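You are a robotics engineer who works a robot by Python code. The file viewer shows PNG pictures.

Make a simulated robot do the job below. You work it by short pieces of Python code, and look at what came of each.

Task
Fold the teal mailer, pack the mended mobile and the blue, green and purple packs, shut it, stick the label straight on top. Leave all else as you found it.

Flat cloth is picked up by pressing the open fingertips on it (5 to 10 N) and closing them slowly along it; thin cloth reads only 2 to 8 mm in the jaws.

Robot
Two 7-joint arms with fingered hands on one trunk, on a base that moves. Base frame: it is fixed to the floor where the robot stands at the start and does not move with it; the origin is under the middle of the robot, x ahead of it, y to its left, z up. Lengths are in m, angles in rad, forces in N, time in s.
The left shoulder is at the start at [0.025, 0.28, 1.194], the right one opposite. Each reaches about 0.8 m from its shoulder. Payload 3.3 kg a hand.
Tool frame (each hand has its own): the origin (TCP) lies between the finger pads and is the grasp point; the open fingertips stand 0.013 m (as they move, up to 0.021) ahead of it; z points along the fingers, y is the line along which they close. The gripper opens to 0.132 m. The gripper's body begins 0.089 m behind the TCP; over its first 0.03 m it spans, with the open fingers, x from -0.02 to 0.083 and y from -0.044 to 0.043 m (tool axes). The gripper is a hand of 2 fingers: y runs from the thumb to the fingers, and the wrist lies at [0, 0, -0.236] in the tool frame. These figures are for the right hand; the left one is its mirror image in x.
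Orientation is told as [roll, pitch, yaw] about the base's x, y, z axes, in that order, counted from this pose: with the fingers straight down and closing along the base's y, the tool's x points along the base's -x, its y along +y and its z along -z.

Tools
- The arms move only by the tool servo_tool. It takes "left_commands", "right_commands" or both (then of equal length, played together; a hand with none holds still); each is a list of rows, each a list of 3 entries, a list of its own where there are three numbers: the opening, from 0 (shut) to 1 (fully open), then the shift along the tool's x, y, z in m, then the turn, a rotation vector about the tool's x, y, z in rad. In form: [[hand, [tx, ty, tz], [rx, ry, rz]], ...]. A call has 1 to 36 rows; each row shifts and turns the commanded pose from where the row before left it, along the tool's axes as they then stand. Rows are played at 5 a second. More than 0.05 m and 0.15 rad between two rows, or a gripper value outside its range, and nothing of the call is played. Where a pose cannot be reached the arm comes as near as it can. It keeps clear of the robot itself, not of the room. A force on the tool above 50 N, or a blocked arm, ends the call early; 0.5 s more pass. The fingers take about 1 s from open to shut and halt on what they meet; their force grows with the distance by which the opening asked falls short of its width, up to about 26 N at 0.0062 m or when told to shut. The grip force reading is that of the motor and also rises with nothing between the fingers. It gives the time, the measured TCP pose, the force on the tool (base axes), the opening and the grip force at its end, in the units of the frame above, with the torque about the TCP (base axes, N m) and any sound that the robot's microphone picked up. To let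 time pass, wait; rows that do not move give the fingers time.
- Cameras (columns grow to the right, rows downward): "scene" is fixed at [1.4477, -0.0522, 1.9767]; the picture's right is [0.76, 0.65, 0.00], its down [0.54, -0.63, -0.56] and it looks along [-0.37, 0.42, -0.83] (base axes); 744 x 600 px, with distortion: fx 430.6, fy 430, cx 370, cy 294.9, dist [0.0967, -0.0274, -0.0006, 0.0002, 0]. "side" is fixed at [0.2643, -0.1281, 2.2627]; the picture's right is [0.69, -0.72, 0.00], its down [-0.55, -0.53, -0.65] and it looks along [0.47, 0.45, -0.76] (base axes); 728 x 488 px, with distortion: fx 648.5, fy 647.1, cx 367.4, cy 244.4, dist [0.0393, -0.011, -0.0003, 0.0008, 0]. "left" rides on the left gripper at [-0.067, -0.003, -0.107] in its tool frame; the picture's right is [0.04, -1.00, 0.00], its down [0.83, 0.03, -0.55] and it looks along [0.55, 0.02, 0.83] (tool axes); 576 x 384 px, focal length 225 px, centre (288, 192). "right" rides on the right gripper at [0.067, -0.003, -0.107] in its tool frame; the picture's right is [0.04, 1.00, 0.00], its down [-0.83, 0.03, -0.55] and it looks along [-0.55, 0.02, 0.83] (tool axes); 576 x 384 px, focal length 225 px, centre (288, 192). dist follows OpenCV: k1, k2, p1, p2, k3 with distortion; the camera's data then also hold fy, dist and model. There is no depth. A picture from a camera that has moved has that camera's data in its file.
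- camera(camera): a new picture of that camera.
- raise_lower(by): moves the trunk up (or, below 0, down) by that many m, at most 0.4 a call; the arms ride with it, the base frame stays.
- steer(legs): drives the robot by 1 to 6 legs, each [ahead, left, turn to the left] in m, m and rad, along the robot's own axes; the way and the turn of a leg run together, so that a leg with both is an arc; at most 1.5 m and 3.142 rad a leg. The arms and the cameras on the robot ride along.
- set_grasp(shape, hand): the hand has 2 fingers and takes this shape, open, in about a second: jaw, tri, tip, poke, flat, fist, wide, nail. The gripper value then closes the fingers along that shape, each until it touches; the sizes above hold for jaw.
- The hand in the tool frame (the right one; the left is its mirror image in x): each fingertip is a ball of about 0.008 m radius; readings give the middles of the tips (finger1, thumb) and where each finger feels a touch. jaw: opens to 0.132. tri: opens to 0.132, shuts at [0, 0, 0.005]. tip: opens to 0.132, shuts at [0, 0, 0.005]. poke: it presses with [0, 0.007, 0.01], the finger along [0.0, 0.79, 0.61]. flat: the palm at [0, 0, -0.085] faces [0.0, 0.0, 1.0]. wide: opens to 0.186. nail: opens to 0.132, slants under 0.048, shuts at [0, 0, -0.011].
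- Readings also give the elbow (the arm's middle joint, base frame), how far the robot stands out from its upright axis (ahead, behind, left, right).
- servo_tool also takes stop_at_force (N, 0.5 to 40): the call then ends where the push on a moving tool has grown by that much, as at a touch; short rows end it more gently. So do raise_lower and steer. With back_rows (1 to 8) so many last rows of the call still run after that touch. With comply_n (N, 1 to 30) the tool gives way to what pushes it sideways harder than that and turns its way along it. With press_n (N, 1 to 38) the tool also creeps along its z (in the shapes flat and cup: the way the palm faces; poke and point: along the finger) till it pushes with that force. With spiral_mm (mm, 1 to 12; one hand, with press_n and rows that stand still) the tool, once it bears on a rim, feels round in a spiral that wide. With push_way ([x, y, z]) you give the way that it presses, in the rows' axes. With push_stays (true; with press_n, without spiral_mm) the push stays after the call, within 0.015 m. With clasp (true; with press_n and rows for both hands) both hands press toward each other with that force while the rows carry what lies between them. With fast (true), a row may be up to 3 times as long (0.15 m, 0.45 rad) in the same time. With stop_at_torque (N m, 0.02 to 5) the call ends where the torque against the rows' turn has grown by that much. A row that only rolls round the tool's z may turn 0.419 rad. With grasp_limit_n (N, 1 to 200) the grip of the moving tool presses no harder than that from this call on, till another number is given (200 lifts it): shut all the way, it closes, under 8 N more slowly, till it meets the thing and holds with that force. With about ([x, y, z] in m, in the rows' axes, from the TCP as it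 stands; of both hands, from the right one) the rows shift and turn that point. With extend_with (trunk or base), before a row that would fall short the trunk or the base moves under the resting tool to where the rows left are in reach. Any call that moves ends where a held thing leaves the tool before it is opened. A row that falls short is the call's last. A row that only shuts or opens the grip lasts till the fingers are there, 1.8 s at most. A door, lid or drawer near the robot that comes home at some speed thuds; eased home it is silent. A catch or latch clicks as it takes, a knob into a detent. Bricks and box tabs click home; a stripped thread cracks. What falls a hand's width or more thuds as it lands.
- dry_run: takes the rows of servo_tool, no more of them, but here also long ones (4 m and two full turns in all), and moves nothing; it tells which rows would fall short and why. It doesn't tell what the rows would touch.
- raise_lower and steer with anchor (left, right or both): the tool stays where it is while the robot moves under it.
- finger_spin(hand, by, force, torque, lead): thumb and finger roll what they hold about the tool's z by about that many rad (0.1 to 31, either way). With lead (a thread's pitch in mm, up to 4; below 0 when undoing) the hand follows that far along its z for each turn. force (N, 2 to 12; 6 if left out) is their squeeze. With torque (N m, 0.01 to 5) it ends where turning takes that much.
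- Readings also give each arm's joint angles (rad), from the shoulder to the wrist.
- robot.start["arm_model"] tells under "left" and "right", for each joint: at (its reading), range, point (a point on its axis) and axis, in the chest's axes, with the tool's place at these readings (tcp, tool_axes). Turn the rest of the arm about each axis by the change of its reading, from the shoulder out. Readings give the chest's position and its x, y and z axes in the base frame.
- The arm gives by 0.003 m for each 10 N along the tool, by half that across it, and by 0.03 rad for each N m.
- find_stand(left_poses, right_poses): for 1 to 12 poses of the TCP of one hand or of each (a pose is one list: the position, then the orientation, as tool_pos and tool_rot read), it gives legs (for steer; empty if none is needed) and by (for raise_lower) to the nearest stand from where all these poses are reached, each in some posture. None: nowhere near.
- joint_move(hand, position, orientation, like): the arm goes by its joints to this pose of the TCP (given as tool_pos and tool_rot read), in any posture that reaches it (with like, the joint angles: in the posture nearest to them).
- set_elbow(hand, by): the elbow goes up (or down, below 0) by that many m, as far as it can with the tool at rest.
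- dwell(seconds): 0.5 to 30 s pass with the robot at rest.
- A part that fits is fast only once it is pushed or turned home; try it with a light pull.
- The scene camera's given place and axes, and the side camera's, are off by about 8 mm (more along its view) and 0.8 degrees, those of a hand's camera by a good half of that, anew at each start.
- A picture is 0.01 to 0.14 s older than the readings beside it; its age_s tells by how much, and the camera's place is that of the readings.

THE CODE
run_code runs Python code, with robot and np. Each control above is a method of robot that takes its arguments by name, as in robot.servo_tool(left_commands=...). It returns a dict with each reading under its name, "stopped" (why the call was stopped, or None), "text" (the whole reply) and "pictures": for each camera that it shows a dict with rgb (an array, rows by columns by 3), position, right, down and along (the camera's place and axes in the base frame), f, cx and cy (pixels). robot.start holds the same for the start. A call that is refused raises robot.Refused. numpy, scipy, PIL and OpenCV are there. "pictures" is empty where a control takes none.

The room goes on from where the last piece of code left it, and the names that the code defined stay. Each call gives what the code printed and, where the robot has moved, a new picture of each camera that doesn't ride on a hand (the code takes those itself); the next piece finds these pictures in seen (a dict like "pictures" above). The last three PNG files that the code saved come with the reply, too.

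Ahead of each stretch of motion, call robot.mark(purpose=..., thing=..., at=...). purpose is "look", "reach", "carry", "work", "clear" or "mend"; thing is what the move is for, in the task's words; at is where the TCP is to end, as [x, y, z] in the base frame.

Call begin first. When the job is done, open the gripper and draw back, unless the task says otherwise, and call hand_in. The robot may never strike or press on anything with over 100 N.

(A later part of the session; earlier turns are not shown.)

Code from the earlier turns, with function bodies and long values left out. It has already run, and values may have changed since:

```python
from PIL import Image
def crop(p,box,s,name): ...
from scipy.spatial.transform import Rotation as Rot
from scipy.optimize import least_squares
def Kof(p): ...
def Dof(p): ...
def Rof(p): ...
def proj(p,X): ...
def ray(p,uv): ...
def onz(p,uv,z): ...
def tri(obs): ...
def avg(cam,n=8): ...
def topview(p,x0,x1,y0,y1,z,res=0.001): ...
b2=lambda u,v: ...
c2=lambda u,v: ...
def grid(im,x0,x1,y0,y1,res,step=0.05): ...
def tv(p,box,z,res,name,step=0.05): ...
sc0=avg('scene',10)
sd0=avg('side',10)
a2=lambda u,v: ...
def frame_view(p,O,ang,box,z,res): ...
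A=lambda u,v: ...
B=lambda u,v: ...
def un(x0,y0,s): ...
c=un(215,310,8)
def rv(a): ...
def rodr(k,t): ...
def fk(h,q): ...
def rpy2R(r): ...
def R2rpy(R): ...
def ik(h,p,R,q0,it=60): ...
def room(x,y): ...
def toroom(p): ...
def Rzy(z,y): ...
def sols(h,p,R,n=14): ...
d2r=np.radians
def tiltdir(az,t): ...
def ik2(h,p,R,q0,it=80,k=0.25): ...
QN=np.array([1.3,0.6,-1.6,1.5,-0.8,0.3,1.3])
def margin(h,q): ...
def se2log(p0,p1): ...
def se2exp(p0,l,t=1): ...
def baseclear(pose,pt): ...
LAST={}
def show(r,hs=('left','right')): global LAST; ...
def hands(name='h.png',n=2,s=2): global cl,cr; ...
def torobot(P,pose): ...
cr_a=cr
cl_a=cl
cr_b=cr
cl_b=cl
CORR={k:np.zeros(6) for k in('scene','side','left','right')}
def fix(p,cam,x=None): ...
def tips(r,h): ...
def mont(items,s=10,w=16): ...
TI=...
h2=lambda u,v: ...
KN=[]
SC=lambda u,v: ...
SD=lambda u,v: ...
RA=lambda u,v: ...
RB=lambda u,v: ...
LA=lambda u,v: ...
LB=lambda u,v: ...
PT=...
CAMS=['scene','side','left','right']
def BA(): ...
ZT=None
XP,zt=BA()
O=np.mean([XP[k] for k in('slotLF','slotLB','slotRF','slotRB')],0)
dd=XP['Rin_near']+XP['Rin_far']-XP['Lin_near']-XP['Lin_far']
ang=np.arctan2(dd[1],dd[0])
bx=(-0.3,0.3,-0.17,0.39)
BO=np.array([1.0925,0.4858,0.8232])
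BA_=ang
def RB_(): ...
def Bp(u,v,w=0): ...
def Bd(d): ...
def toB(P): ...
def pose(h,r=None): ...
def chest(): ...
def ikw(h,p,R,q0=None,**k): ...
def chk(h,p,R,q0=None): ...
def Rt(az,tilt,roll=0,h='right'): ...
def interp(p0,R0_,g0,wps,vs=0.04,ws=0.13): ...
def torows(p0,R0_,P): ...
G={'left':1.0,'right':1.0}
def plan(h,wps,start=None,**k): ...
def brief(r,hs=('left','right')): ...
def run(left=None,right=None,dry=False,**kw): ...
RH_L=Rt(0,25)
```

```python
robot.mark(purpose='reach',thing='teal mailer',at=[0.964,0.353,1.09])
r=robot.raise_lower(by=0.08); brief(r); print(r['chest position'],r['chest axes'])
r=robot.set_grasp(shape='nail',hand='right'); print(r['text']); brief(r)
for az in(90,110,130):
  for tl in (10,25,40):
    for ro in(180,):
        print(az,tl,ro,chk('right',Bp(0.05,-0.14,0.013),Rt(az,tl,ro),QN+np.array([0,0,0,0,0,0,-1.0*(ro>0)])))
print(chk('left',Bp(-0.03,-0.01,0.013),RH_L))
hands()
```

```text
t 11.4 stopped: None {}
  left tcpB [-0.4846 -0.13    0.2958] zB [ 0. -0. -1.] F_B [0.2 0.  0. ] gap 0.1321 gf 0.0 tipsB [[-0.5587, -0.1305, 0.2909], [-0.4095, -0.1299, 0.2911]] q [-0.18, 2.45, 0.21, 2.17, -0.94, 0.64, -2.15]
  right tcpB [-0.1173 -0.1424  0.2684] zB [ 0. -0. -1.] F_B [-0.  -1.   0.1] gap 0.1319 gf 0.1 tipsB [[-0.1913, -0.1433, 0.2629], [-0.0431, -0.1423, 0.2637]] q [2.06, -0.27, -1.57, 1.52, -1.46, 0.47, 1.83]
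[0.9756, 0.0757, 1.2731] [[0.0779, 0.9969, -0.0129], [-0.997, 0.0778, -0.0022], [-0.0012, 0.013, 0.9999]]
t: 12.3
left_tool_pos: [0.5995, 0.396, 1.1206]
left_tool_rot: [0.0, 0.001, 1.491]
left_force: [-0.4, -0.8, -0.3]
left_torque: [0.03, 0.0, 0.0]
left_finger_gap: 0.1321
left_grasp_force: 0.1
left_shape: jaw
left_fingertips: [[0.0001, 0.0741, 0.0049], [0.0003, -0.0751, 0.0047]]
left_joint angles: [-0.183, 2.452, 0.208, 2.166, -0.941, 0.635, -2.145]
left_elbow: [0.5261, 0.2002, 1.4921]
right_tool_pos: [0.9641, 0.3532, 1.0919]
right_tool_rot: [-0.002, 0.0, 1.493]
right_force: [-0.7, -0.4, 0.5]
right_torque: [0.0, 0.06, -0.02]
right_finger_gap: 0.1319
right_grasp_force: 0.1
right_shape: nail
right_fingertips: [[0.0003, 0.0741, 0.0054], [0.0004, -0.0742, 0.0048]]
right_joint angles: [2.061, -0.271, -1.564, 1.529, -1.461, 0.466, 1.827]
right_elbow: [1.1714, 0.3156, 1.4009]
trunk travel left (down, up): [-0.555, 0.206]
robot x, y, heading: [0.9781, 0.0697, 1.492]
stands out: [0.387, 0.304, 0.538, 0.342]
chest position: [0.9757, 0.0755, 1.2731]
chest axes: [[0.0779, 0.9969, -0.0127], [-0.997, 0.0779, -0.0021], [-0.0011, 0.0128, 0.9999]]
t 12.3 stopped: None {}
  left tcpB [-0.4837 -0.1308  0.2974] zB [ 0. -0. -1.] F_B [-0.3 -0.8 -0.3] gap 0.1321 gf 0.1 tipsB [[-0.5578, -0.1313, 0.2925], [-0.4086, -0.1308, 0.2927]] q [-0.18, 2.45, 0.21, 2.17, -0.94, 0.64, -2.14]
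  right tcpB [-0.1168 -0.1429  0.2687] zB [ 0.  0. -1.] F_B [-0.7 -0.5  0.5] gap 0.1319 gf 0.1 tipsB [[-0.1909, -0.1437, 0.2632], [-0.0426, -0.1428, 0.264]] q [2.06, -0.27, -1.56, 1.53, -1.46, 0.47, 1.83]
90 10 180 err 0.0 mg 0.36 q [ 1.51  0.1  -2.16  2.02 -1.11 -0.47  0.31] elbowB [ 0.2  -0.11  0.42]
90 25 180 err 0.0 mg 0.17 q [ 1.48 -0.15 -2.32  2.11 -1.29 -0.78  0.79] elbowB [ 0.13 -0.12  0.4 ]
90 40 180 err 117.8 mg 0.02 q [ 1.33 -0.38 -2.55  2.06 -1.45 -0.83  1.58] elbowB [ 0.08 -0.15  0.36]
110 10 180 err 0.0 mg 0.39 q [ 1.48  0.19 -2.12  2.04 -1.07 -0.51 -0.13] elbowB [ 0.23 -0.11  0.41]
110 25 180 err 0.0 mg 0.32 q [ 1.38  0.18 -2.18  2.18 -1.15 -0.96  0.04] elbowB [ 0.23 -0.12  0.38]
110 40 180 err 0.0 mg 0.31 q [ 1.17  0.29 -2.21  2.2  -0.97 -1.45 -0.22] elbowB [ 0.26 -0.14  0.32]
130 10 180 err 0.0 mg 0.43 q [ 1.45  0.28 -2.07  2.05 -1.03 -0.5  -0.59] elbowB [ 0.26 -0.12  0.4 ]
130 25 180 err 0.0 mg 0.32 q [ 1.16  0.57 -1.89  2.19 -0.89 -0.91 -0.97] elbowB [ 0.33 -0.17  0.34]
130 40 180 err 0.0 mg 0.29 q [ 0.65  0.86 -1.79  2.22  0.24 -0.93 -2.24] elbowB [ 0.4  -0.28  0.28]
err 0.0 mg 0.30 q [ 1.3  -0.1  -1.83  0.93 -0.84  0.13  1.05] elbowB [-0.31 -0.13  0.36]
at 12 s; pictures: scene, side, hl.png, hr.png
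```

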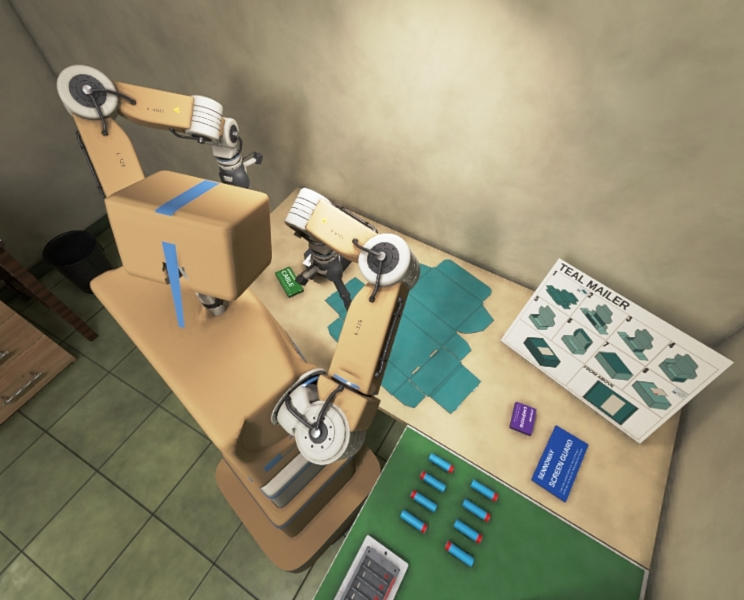

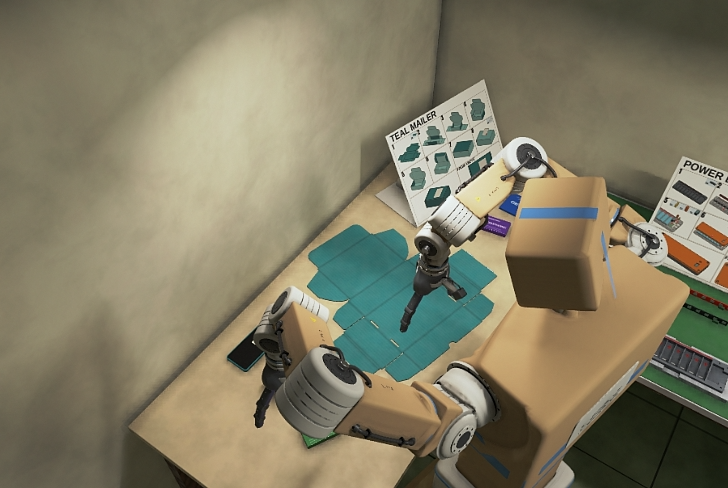

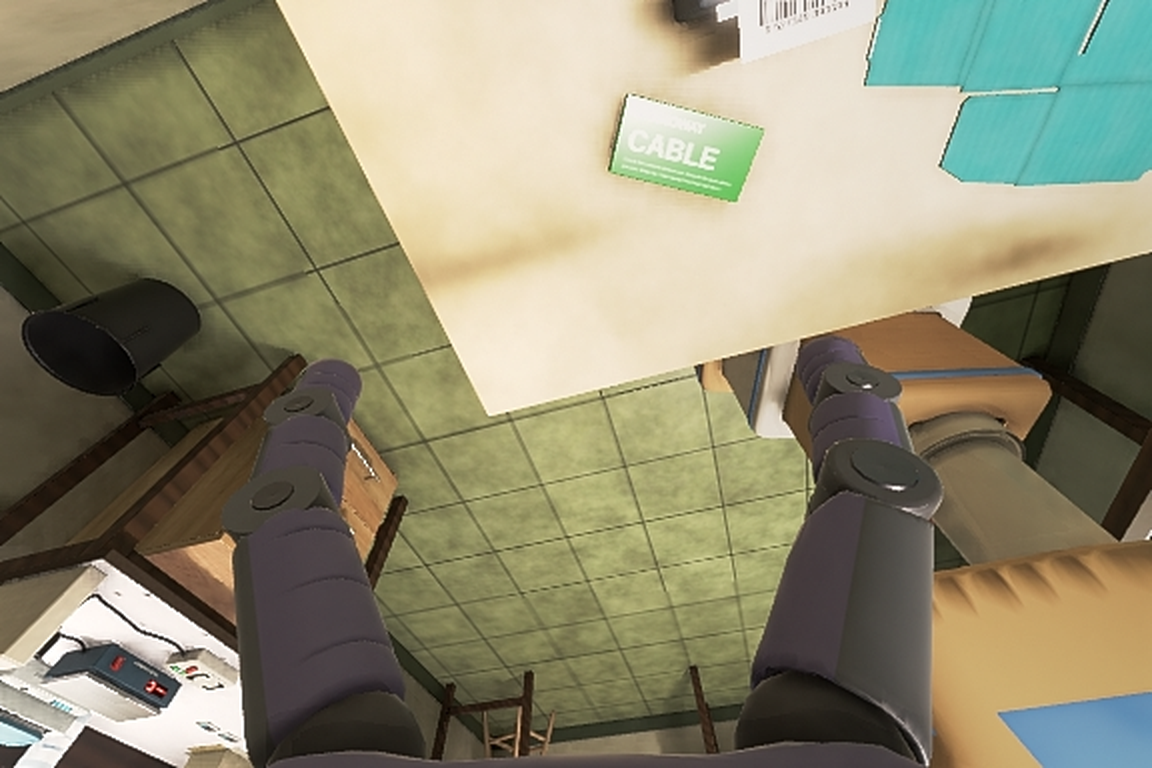

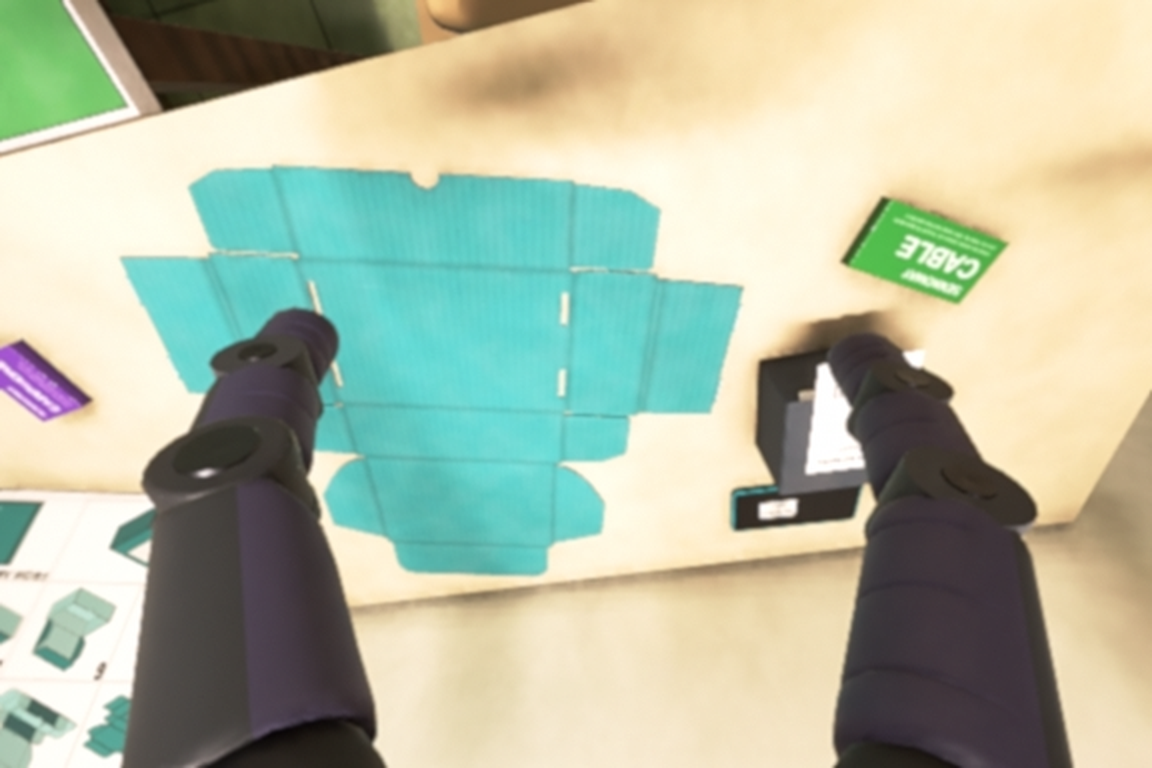

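```python
cr_c=cr; cl_c=cl
RF=Rt(100,15,180)
rows=plan('right',[(Bp(0.05,-0.135,0.05),RF,0.3)])
run(right=rows,dry=True)
robot.mark(purpose='reach',thing='front wall of the teal mailer',at=Bp(0.05,-0.135,0.05).tolist())
r=run(right=rows); print(r['right_fingertips'])
pL=Bp(-0.09,-0.01,0.14); q,e=ikw('left',pL,RH_L); print(q,e)
robot.mark(purpose='reach',thing='base of the teal mailer',at=pL.tolist())
try:
    r=robot.joint_move(hand='left',position=pL.tolist(),orientation=R2rpy(RH_L).tolist(),like=q.tolist()); brief(r)
except robot.Refused as ex: print('refused',ex)
hands()
```

```text
DRY 14 every row is in reach
right fingertips at the last pose, as now bent (base frame): [[1.138, 0.275, 0.851], [1.126, 0.418, 0.889]]
t 15.6 stopped: None {"right joints allow a turn about the tool's z of": [2.793, -3.316]}
  right tcpB [ 0.0495 -0.1342  0.0509] zB [-0.04  0.26 -0.97] F_B [ 0.4 -0.1  0.1] gap 0.0444 gf 0.2 tipsB [[0.0537, -0.1621, 0.0546], [0.0448, -0.108, 0.068]] q [1.73, 0.02, -2.29, 2.21, -0.97, -0.52, 0.33]
[[-0.0008, 0.0263, -0.0109], [0.0, -0.0302, -0.0096]]
[ 1.6718  0.1805 -1.8795  1.4629 -0.8598  0.2316  1.356 ] 5.269502442623207e-16
refused it found no way there; nothing moved
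at 16 s; pictures: scene, side, hl.png, hr.png
```

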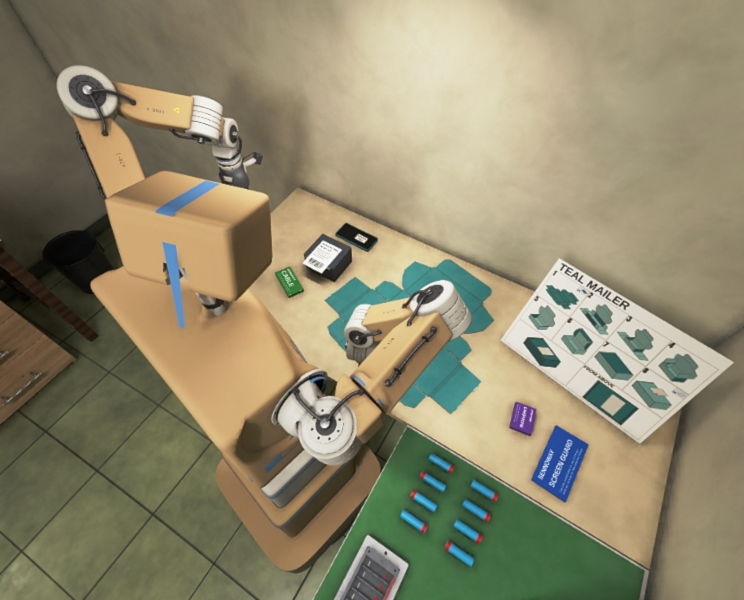

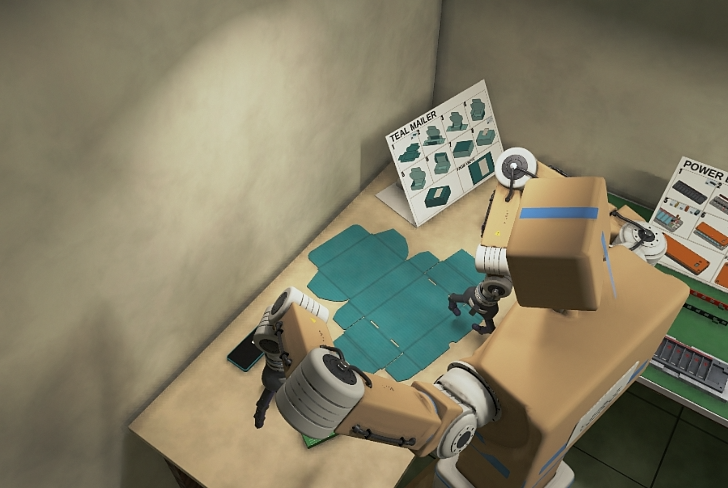

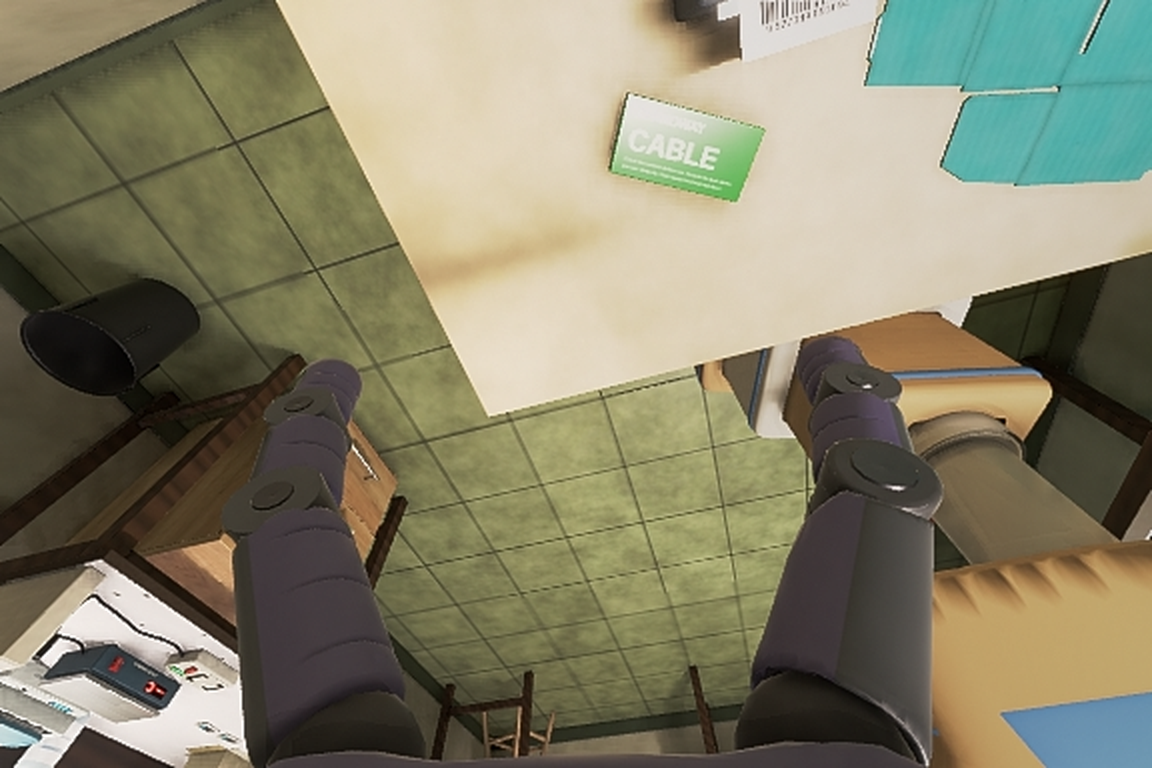

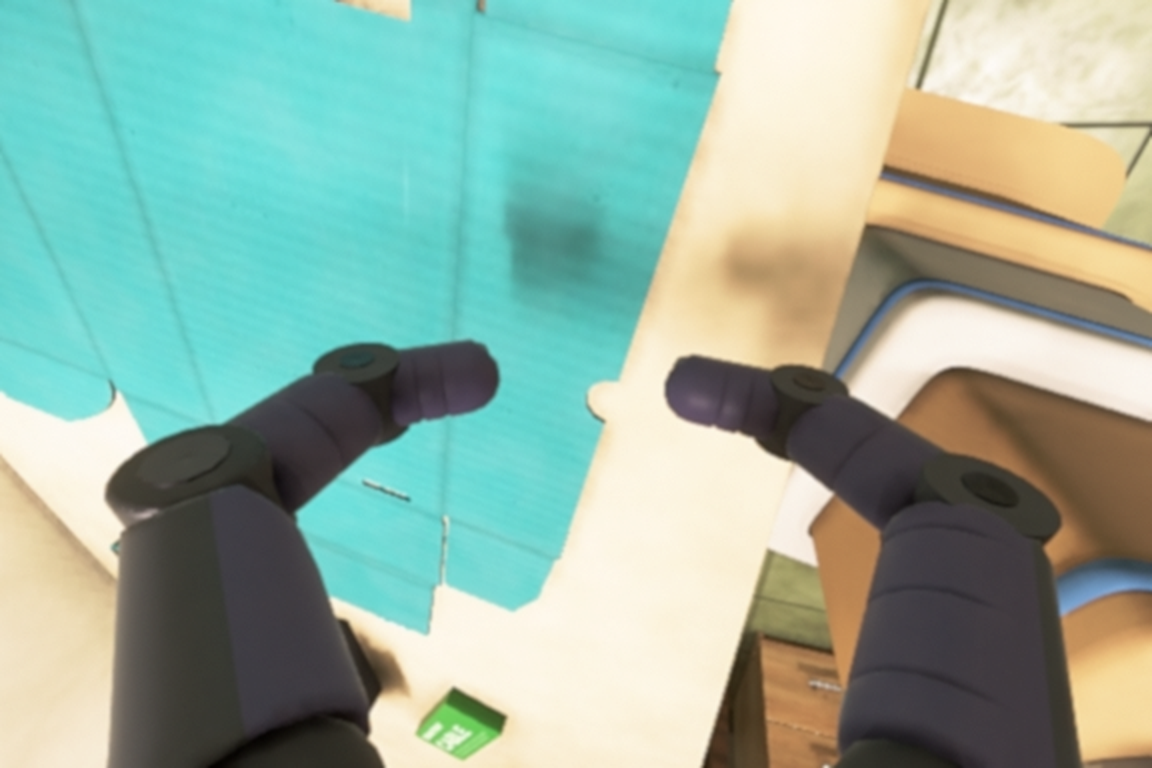

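```python
cr_d=cr
im=np.array(crop(cr,(140,150,440,250),4,'a.png')); Image.fromarray((255*(im/255.)**0.6).astype(np.uint8)).save('a.png')
def ontoolx(p,h,uv,x):
    P,R=pose(h); d=ray(p,uv)@R; o=(p['position']-P)@R; t=(x-o[0])/d[:,0]; return o+d*t[:,None]
print(ontoolx(fix(cr,'right'),'right',[h2(357,361),h2(190,458),h2(812,381),h2(990,488)],0.009))
print(ontoolx(fix(cr,'right'),'right',[h2(460,378),h2(700,390),h2(480,340),h2(685,355)],0.0))
q0=np.array(LAST['left_joint angles']); pc,Rc=chest()
def jdev(h,qa,qb):
    P=np.array([Rc@fk(h,qa+(qb-qa)*t)[0]+pc for t in np.linspace(0,1,25)]); d=P[-1]-P[0]
    t=np.clip((P-P[0])@d/(d@d),0,1); return np.linalg.norm(P-P[0]-t[:,None]*d,axis=1).max(),P[:,2].min()-min(P[0,2],P[-1,2])
print(jdev('left',q0,q))
p0,Rl=pose('left')
for sg in(1,-1):
    Rm=rodr(np.array([0,0,1.]),sg*np.pi/2)@Rl
    rows=plan('left',[((p0+pL)/2+[0,0,0.02],Rm,0.5),(pL,RH_L,0.0)])
    run(left=rows,dry=True)
```

```text
[[ 0.009  -0.0461 -0.0211]
 [ 0.009  -0.059  -0.0511]
 [ 0.009   0.049  -0.0228]
 [ 0.009   0.0638 -0.0524]]
[[ 0.     -0.0276 -0.0124]
 [ 0.      0.0291 -0.014 ]
 [ 0.     -0.0263  0.0069]
 [ 0.      0.0289  0.0026]]
(np.float64(0.09522114376319067), np.float64(0.0))
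DRY 26 left hand would fall short: row 12, 13, 14, 15, 16, 17, 18, 19, 20, 21, 22, 23, 25 (row 12: joint 2, 5 at its end (1 is at the shoulder); short by 0.01 m and 0.052 rad; another posture of the arm reaches the last pose; with extend_with the robot looks for a place from which the rows are in reach)
left fingertips at the last pose, as now bent (base frame): [[1.072, 0.477, 0.992], [0.937, 0.489, 0.929]]
DRY 26 left hand would fall short: row 11, 12, 13, 14, 15, 16, 17, 18, 19, 20, 21, 22, 23, 24, 25, 26 (row 11: joint 2, 7 at its end (1 is at the shoulder); short by 0.004 m and 0.035 rad; another posture of the arm reaches the last pose; with extend_with the robot looks for a place from which the rows are in reach)
left fingertips at the last pose, as now bent (base frame): [[1.072, 0.478, 0.992], [0.937, 0.489, 0.929]]
at 16 s; pictures: scene, side, a.png
```

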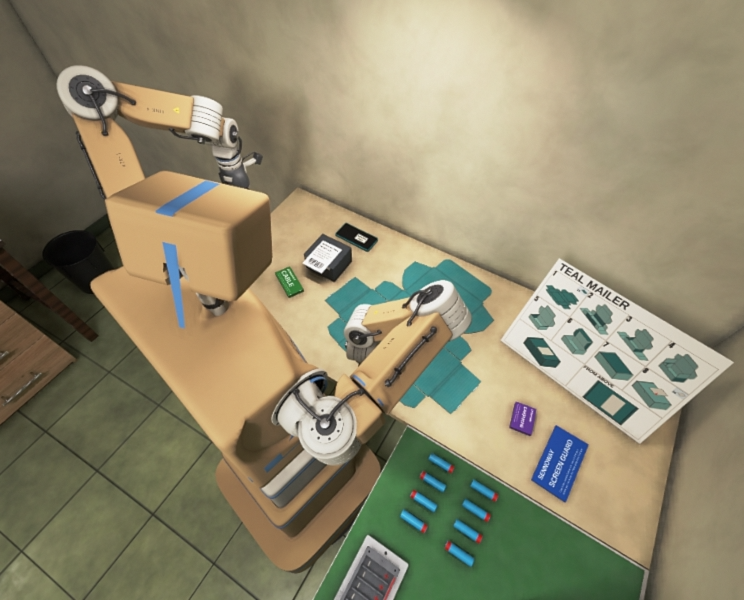

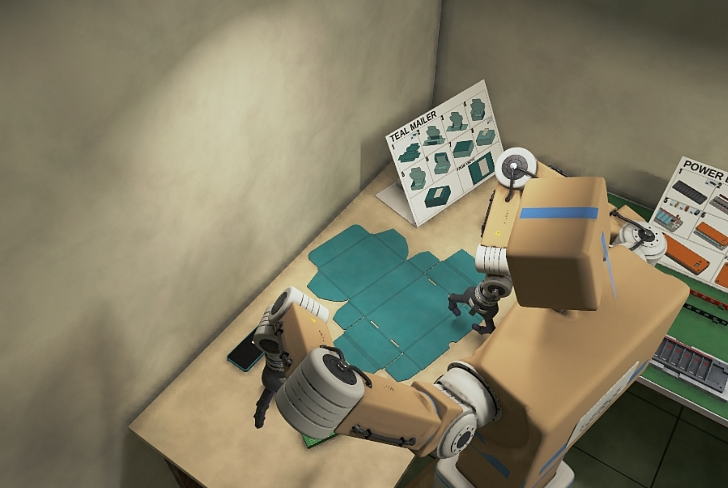

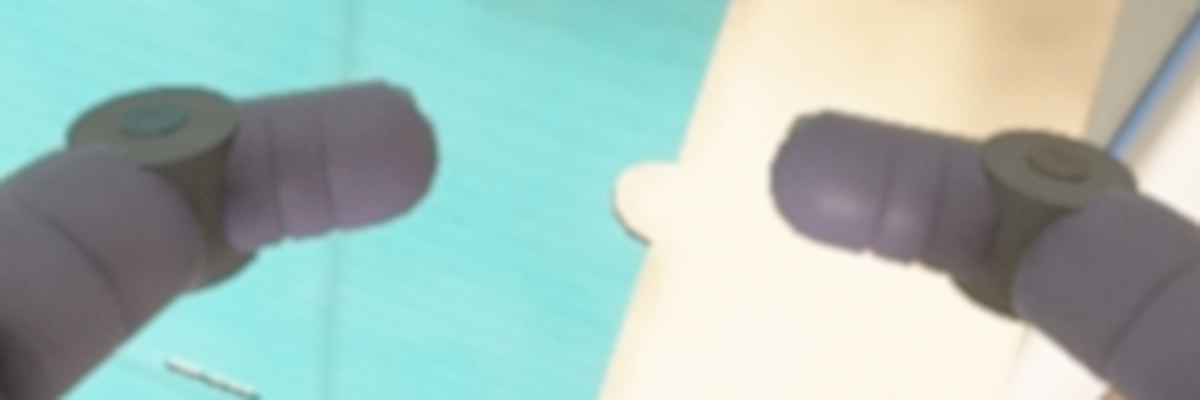

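```python
done=False
for pB,tl in (((-0.16,-0.02,0.15),25),((-0.22,-0.03,0.18),25),((-0.28,-0.05,0.2),20),((-0.35,-0.08,0.24),15)):
    pL=Bp(*pB); Rl=Rt(0,tl); q,e=ikw('left',pL,Rl); print(pB,q,e,jdev('left',q0,q))
    robot.mark(purpose='reach',thing='base of the teal mailer',at=pL.tolist())
    try:
        r=robot.joint_move(hand='left',position=pL.tolist(),orientation=R2rpy(Rl).tolist(),like=q.tolist()); brief(r); done=True; break
    except robot.Refused as ex: print('refused',ex)
if done: hands()
```

```text
(-0.16, -0.02, 0.15) [ 1.7169  0.4126 -1.8957  1.6661 -0.8669  0.228   1.3111] 1.890164315970565e-16 (np.float64(0.07852448273141964), np.float64(0.0))
refused it found no way there; nothing moved
(-0.22, -0.03, 0.18) [ 1.8219  0.6071 -1.9216  1.8046 -0.8996  0.2958  1.268 ] 3.1711959985682e-16 (np.float64(0.06375712676795404), np.float64(0.0))
refused it found no way there; nothing moved
(-0.28, -0.05, 0.2) [ 1.9703  0.7301 -1.9992  1.928  -0.9802  0.34    1.2503] 1.2804603866527168e-16 (np.float64(0.054298492669077825), np.float64(-0.0015251119846833028))
refused it found no way there; nothing moved
(-0.35, -0.08, 0.24) [ 2.2163  0.881  -2.1052  2.052  -1.1118  0.4441  1.1902] 2.9714504760267243e-16 (np.float64(0.04678678747959659), np.float64(-0.010736521412295419))
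t 19.7 stopped: None {}
  left tcpB [-0.3519 -0.0788  0.2386] zB [ 0.26 -0.   -0.96] F_B [-0.2  1.2  0.4] gap 0.1321 gf 0.2 tipsB [[-0.2792, -0.0788, 0.2534], [-0.4231, -0.0784, 0.2143]] q [2.17, 0.9, -2.03, 2.06, -1.16, 0.43, 1.19]
  right tcpB [ 0.05   -0.1346  0.0505] zB [-0.05  0.26 -0.97] F_B [0.4 0.  0. ] gap 0.0396 gf 0.1 tipsB [[0.0554, -0.164, 0.0539], [0.0452, -0.1096, 0.069]] q [1.73, 0.02, -2.29, 2.21, -0.97, -0.53, 0.33]
at 20 s; pictures: scene, side, hl.png, hr.png
```

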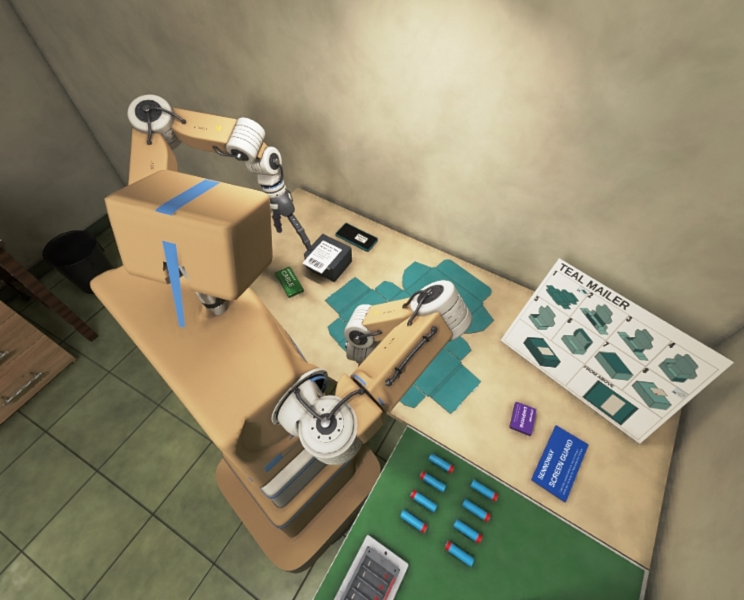

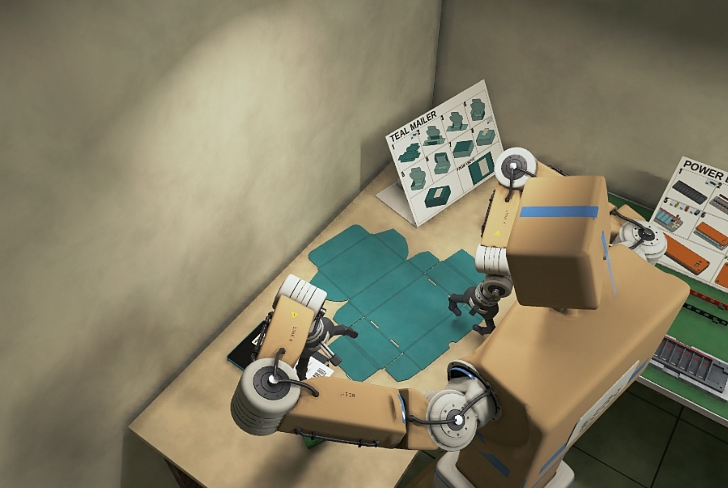

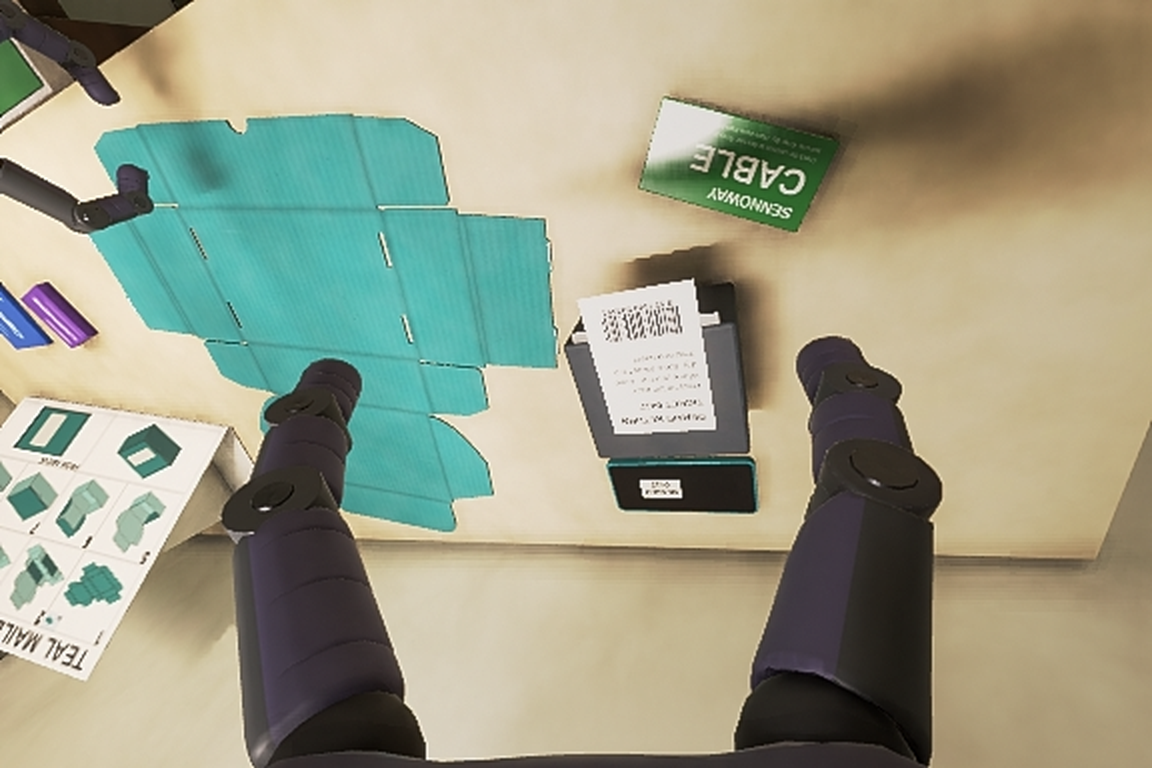

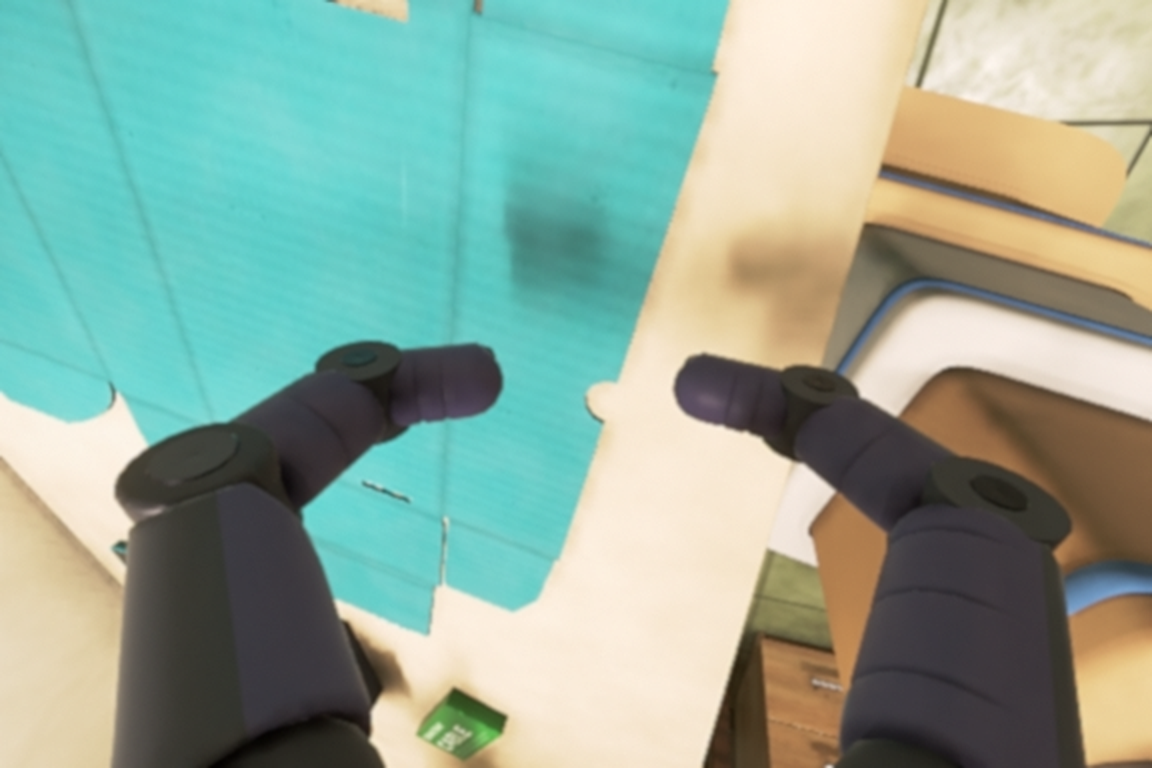

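```python
cl_e=cl
RH_L=Rt(0,25)
rows=plan('left',[(Bp(-0.15,-0.025,0.13),RH_L,0.3),(Bp(-0.06,-0.005,0.055),RH_L,0.0),(Bp(-0.05,-0.005,0.028),RH_L,0.0,2)])
r=run(left=rows,dry=True)
if 'every row' in r['text']:
    robot.mark(purpose='reach',thing='base of the teal mailer',at=Bp(-0.05,-0.005,0.016).tolist())
    r=run(left=rows)
    r=run(left=plan('left',[(Bp(-0.05,-0.005,0.008),RH_L,0.0,8)]),stop_at_force=4); print(r['text'])
```

```text
DRY 11 every row is in reach
left fingertips at the last pose, as now bent (base frame): [[1.112, 0.479, 0.878], [0.977, 0.49, 0.815]]
t 23.1 stopped: None {"left joints allow a turn about the tool's z of": [4.712, -2.793]}
  left tcpB [-0.05   -0.0053  0.0292] zB [ 0.42  0.   -0.91] F_B [ 0.3  0.  -0.3] gap 0.0 gf 8.1 tipsB [[-0.0433, -0.0044, 0.0255], [-0.056, -0.005, 0.0209]] q [1.45, -0.04, -2.05, 1.14, -0.67, 0.21, 1.28]
t 25.3 stopped: stopped in row 8 (left hand): the force on the tool changed by as much as was asked; the commanded pose now lies on the row's line, as far along as the tool got {"left joints allow a turn about the tool's z of": [4.538, -2.967], 'stopped in row 8 (left hand)': "the force on the tool changed by as much as was asked; the commanded pose now lies on the row's line, as far along as the tool got"}
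  left tcpB [-0.0482 -0.007   0.0142] zB [ 0.42  0.   -0.91] F_B [-0.3 -0.2 -0.1] gap 0.0 gf 26.4 tipsB [[-0.0426, -0.0071, 0.0114], [-0.0524, -0.0065, 0.0095]] q [1.42, -0.05, -2.06, 1.09, -0.66, 0.21, 1.26]
t: 25.3
left_tool_pos: [1.0439, 0.4829, 0.8374]
left_tool_rot: [0.431, 0.003, -1.654]
left_force: [-0.3, -0.2, -0.1]
left_torque: [0.03, -0.01, -0.03]
left_finger_gap: 0.0
left_grasp_force: 26.4
left_shape: jaw
left_fingertips: [[-0.0001, 0.0039, 0.0049], [0.0005, -0.0058, 0.0025]]
left_joint angles: [1.419, -0.054, -2.061, 1.089, -0.656, 0.211, 1.257]
left_elbow: [0.7606, 0.3934, 1.2141]
right_tool_pos: [1.132, 0.3471, 0.8744]
right_tool_rot: [-0.265, -0.004, -3.053]
right_force: [-0.1, 0.2, 0.0]
right_torque: [-0.01, -0.01, 0.0]
right_finger_gap: 0.0396
right_grasp_force: 0.0
right_shape: nail
right_fingertips: [[0.0002, 0.028, -0.0111], [-0.0004, -0.0294, -0.0112]]
right_joint angles: [1.735, 0.019, -2.285, 2.217, -0.979, -0.524, 0.34]
right_elbow: [1.2651, 0.3592, 1.2987]
left joints allow a turn about the tool's z of: [4.538, -2.967]
trunk travel left (down, up): [-0.554, 0.207]
robot x, y, heading: [0.9781, 0.0697, 1.492]
stands out: [0.463, 0.304, 0.339, 0.346]
chest position: [0.9773, 0.0757, 1.2723]
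chest axes: [[0.0778, 0.9969, -0.0141], [-0.997, 0.0779, 0.0003], [0.0014, 0.014, 0.9999]]
stopped in row 8 (left hand): the force on the tool changed by as much as was asked; the commanded pose now lies on the row's line, as far along as the tool got
at 25 s; pictures: scene, side
```

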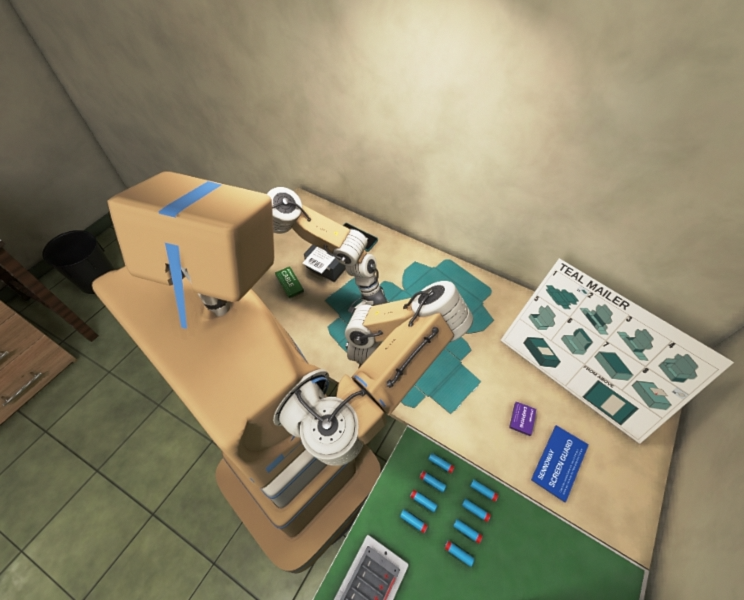

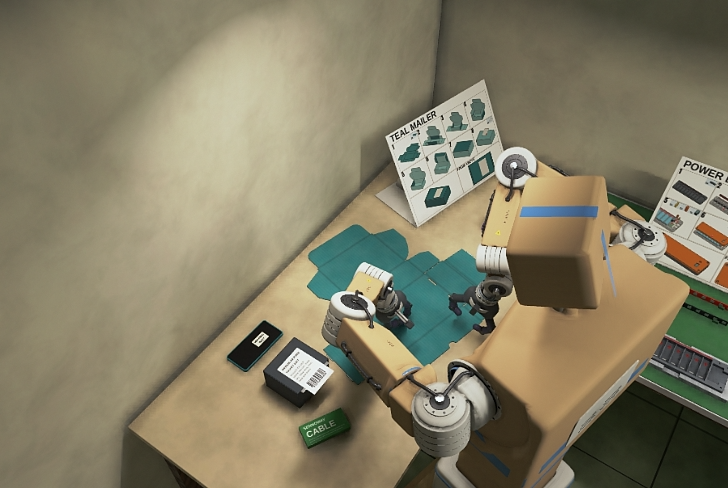

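```python
def still(h,n=3,g=None): return [[G[h] if g is None else g,[0,0,0],[0,0,0]] for _ in range(n)]
def down_tool(h): return (pose(h)[1].T@np.array([0,0,-1.])).tolist()
def at(pt,PB,R): return Bp(*PB)-R@np.array(pt,float)
robot.mark(purpose='work',thing='base of the teal mailer (hold down)',at=Bp(-0.05,-0.005,0.013).tolist())
r=run(left=still('left',4),press_n=10,push_stays=True,push_way=down_tool('left'))
F1=np.array([0,0.028,-0.011])
RF=Rt(95,12,180)
robot.mark(purpose='reach',thing='front wall of the teal mailer',at=at(F1,(0.045,-0.157,0.008),RF).tolist())
r=run(right=plan('right',[(at(F1,(0.045,-0.157,0.02),RF),RF,0.3,2)]))
r=run(right=plan('right',[(at(F1,(0.045,-0.157,0.002),RF),RF,0.3,9)]),stop_at_force=2.5); print(r['text'])
hands()
```

```text
t 26.3 stopped: None {'left_mean force': [-1.62, -1.67, 7.96], 'left_still pressing with': 10, 'right_mean force': [0.15, -0.15, 0.03], "left joints allow a turn about the tool's z of": [4.538, -2.967]}
  left tcpB [-0.0502 -0.0058  0.0126] zB [ 0.42 -0.   -0.91] F_B [-1.4 -2.3 10.7] gap 0.0 gf 25.9 tipsB [[-0.0441, -0.0053, 0.0102], [-0.0536, -0.0055, 0.0088]] q [1.41, -0.05, -2.06, 1.08, -0.65, 0.22, 1.24]
t 27.9 stopped: None {'left_still pressing with': 10, "right joints allow a turn about the tool's z of": [2.793, -3.316]}
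  right tcpB [ 0.0427 -0.1273  0.0158] zB [-0.02  0.21 -0.98] F_B [ 0.2  0.4 -0.1] gap 0.0396 gf 0.1 tipsB [[0.0456, -0.1568, 0.0208], [0.04, -0.101, 0.0329]] q [1.6, 0.04, -2.25, 2.03, -0.99, -0.47, 0.26]
t 30.4 stopped: stopped in row 9 (right hand): the force on the tool changed by as much as was asked; the commanded pose now lies on the row's line, as far along as the tool got {'left_still pressing with': 10, 'right_touch': [[0.0005, 0.0299, -0.0027], None], "right joints allow a turn about the tool's z of": [2.967, -3.316], 'stopped in row 9 (right hand)': "the force on the tool changed by as much as was asked; the commanded pose now lies on the row's line, as far along as the tool got"}
  right tcpB [ 0.0428 -0.1289 -0.0003] zB [-0.02  0.21 -0.98] F_B [-0.6 -0.5  0.3] gap 0.0399 gf 0.0 tipsB [[0.0456, -0.1584, 0.0047], [0.0401, -0.1026, 0.0168]] q [1.52, 0.07, -2.22, 1.98, -1.02, -0.52, 0.2]
t: 30.4
left_tool_pos: [1.0422, 0.4845, 0.8356]
left_tool_rot: [0.437, 0.0, -1.657]
left_force: [-2.0, -0.9, 9.3]
left_still pressing with: 10
left_torque: [-0.04, 0.04, 0.01]
left_finger_gap: 0.0
left_grasp_force: 26.8
left_shape: jaw
left_fingertips: [[0.0005, 0.0045, 0.0048], [0.0, -0.0039, 0.0015]]
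left_joint angles: [1.41, -0.054, -2.065, 1.073, -0.651, 0.223, 1.241]
left_elbow: [0.7593, 0.3925, 1.2114]
right_tool_pos: [1.1243, 0.3538, 0.8229]
right_tool_rot: [-0.209, -0.002, -3.137]
right_force: [-0.6, -0.5, 0.3]
right_torque: [-0.02, 0.02, 0.02]
right_finger_gap: 0.0399
right_grasp_force: 0.0
right_shape: nail
right_fingertips: [[0.0002, 0.028, -0.0111], [-0.0004, -0.0294, -0.0112]]
right_touch: [[0.0005, 0.0299, -0.0027], -]
right_joint angles: [1.515, 0.068, -2.222, 1.981, -1.021, -0.517, 0.204]
right_elbow: [1.2762, 0.3595, 1.2335]
right joints allow a turn about the tool's z of: [2.967, -3.316]
trunk travel left (down, up): [-0.554, 0.207]
robot x, y, heading: [0.9781, 0.0697, 1.492]
stands out: [0.464, 0.304, 0.34, 0.349]
chest position: [0.9768, 0.0751, 1.273]
chest axes: [[0.0778, 0.9969, -0.013], [-0.997, 0.0778, -0.0001], [0.0009, 0.013, 0.9999]]
stopped in row 9 (right hand): the force on the tool changed by as much as was asked; the commanded pose now lies on the row's line, as far along as the tool got
at 30 s; pictures: scene, side, hl.png, hr.png
```

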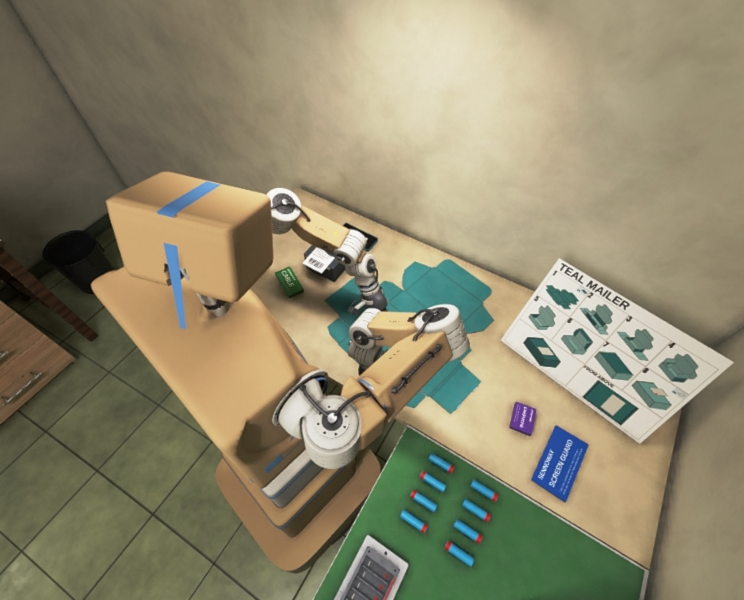

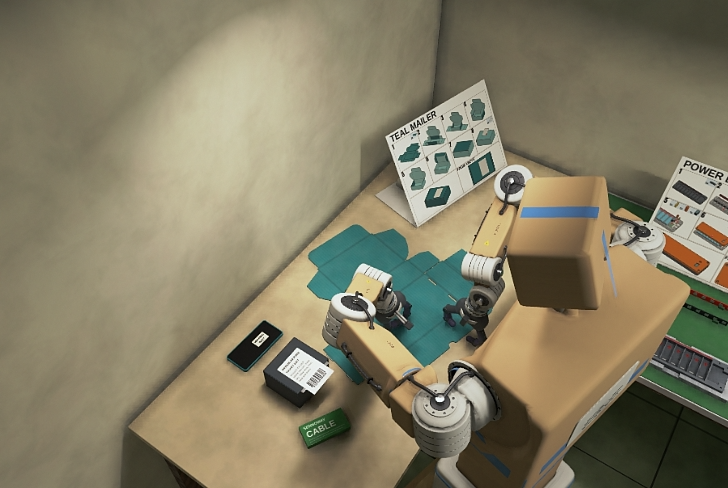

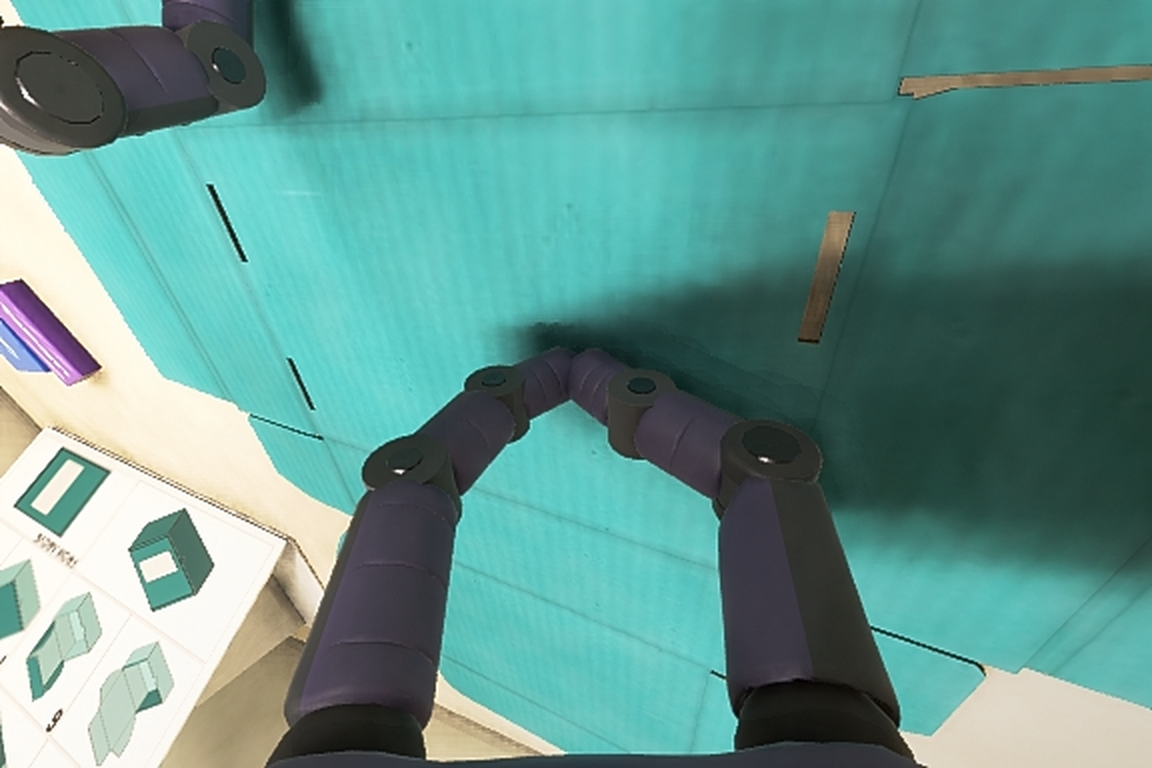

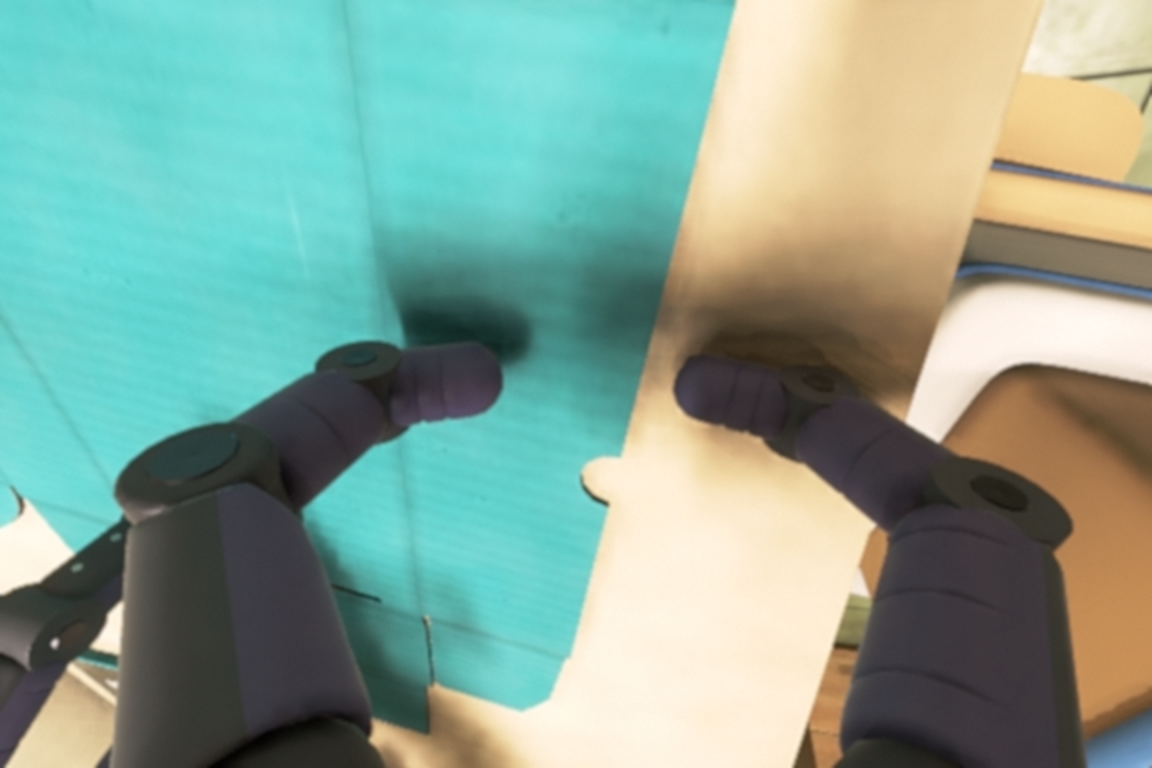

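```python
p,R=pose('right')
robot.mark(purpose='work',thing='front wall of the teal mailer',at=(p+Bd([0,0.014,0])).tolist())
rows=still('right',1)+plan('right',[(p+Bd([0,0.014,0]),R,0.3,7)])+still('right',1)
r=run(right=rows,press_n=2,push_way=down_tool('right')); print(r['right_fingertips'],r['left_force'])
hands()
```

```text
t 32.7 stopped: None {'left_still pressing with': 10, 'right_touch': [[0.002, 0.0269, -0.0023], None], "right joints allow a turn about the tool's z of": [2.967, -3.316]}
  right tcpB [ 0.0422 -0.1179  0.001 ] zB [-0.02  0.2  -0.98] F_B [ 0.2 -4.6  3.6] gap 0.0413 gf 0.0 tipsB [[0.0451, -0.1488, 0.0049], [0.0395, -0.0915, 0.018]] q [1.52, 0.09, -2.22, 1.94, -1.0, -0.48, 0.15]
[[0.0001, 0.0296, -0.0101], [-0.0004, -0.0294, -0.0112]] [-1.8, 0.1, 10.0]
at 33 s; pictures: scene, side, hl.png, hr.png
```

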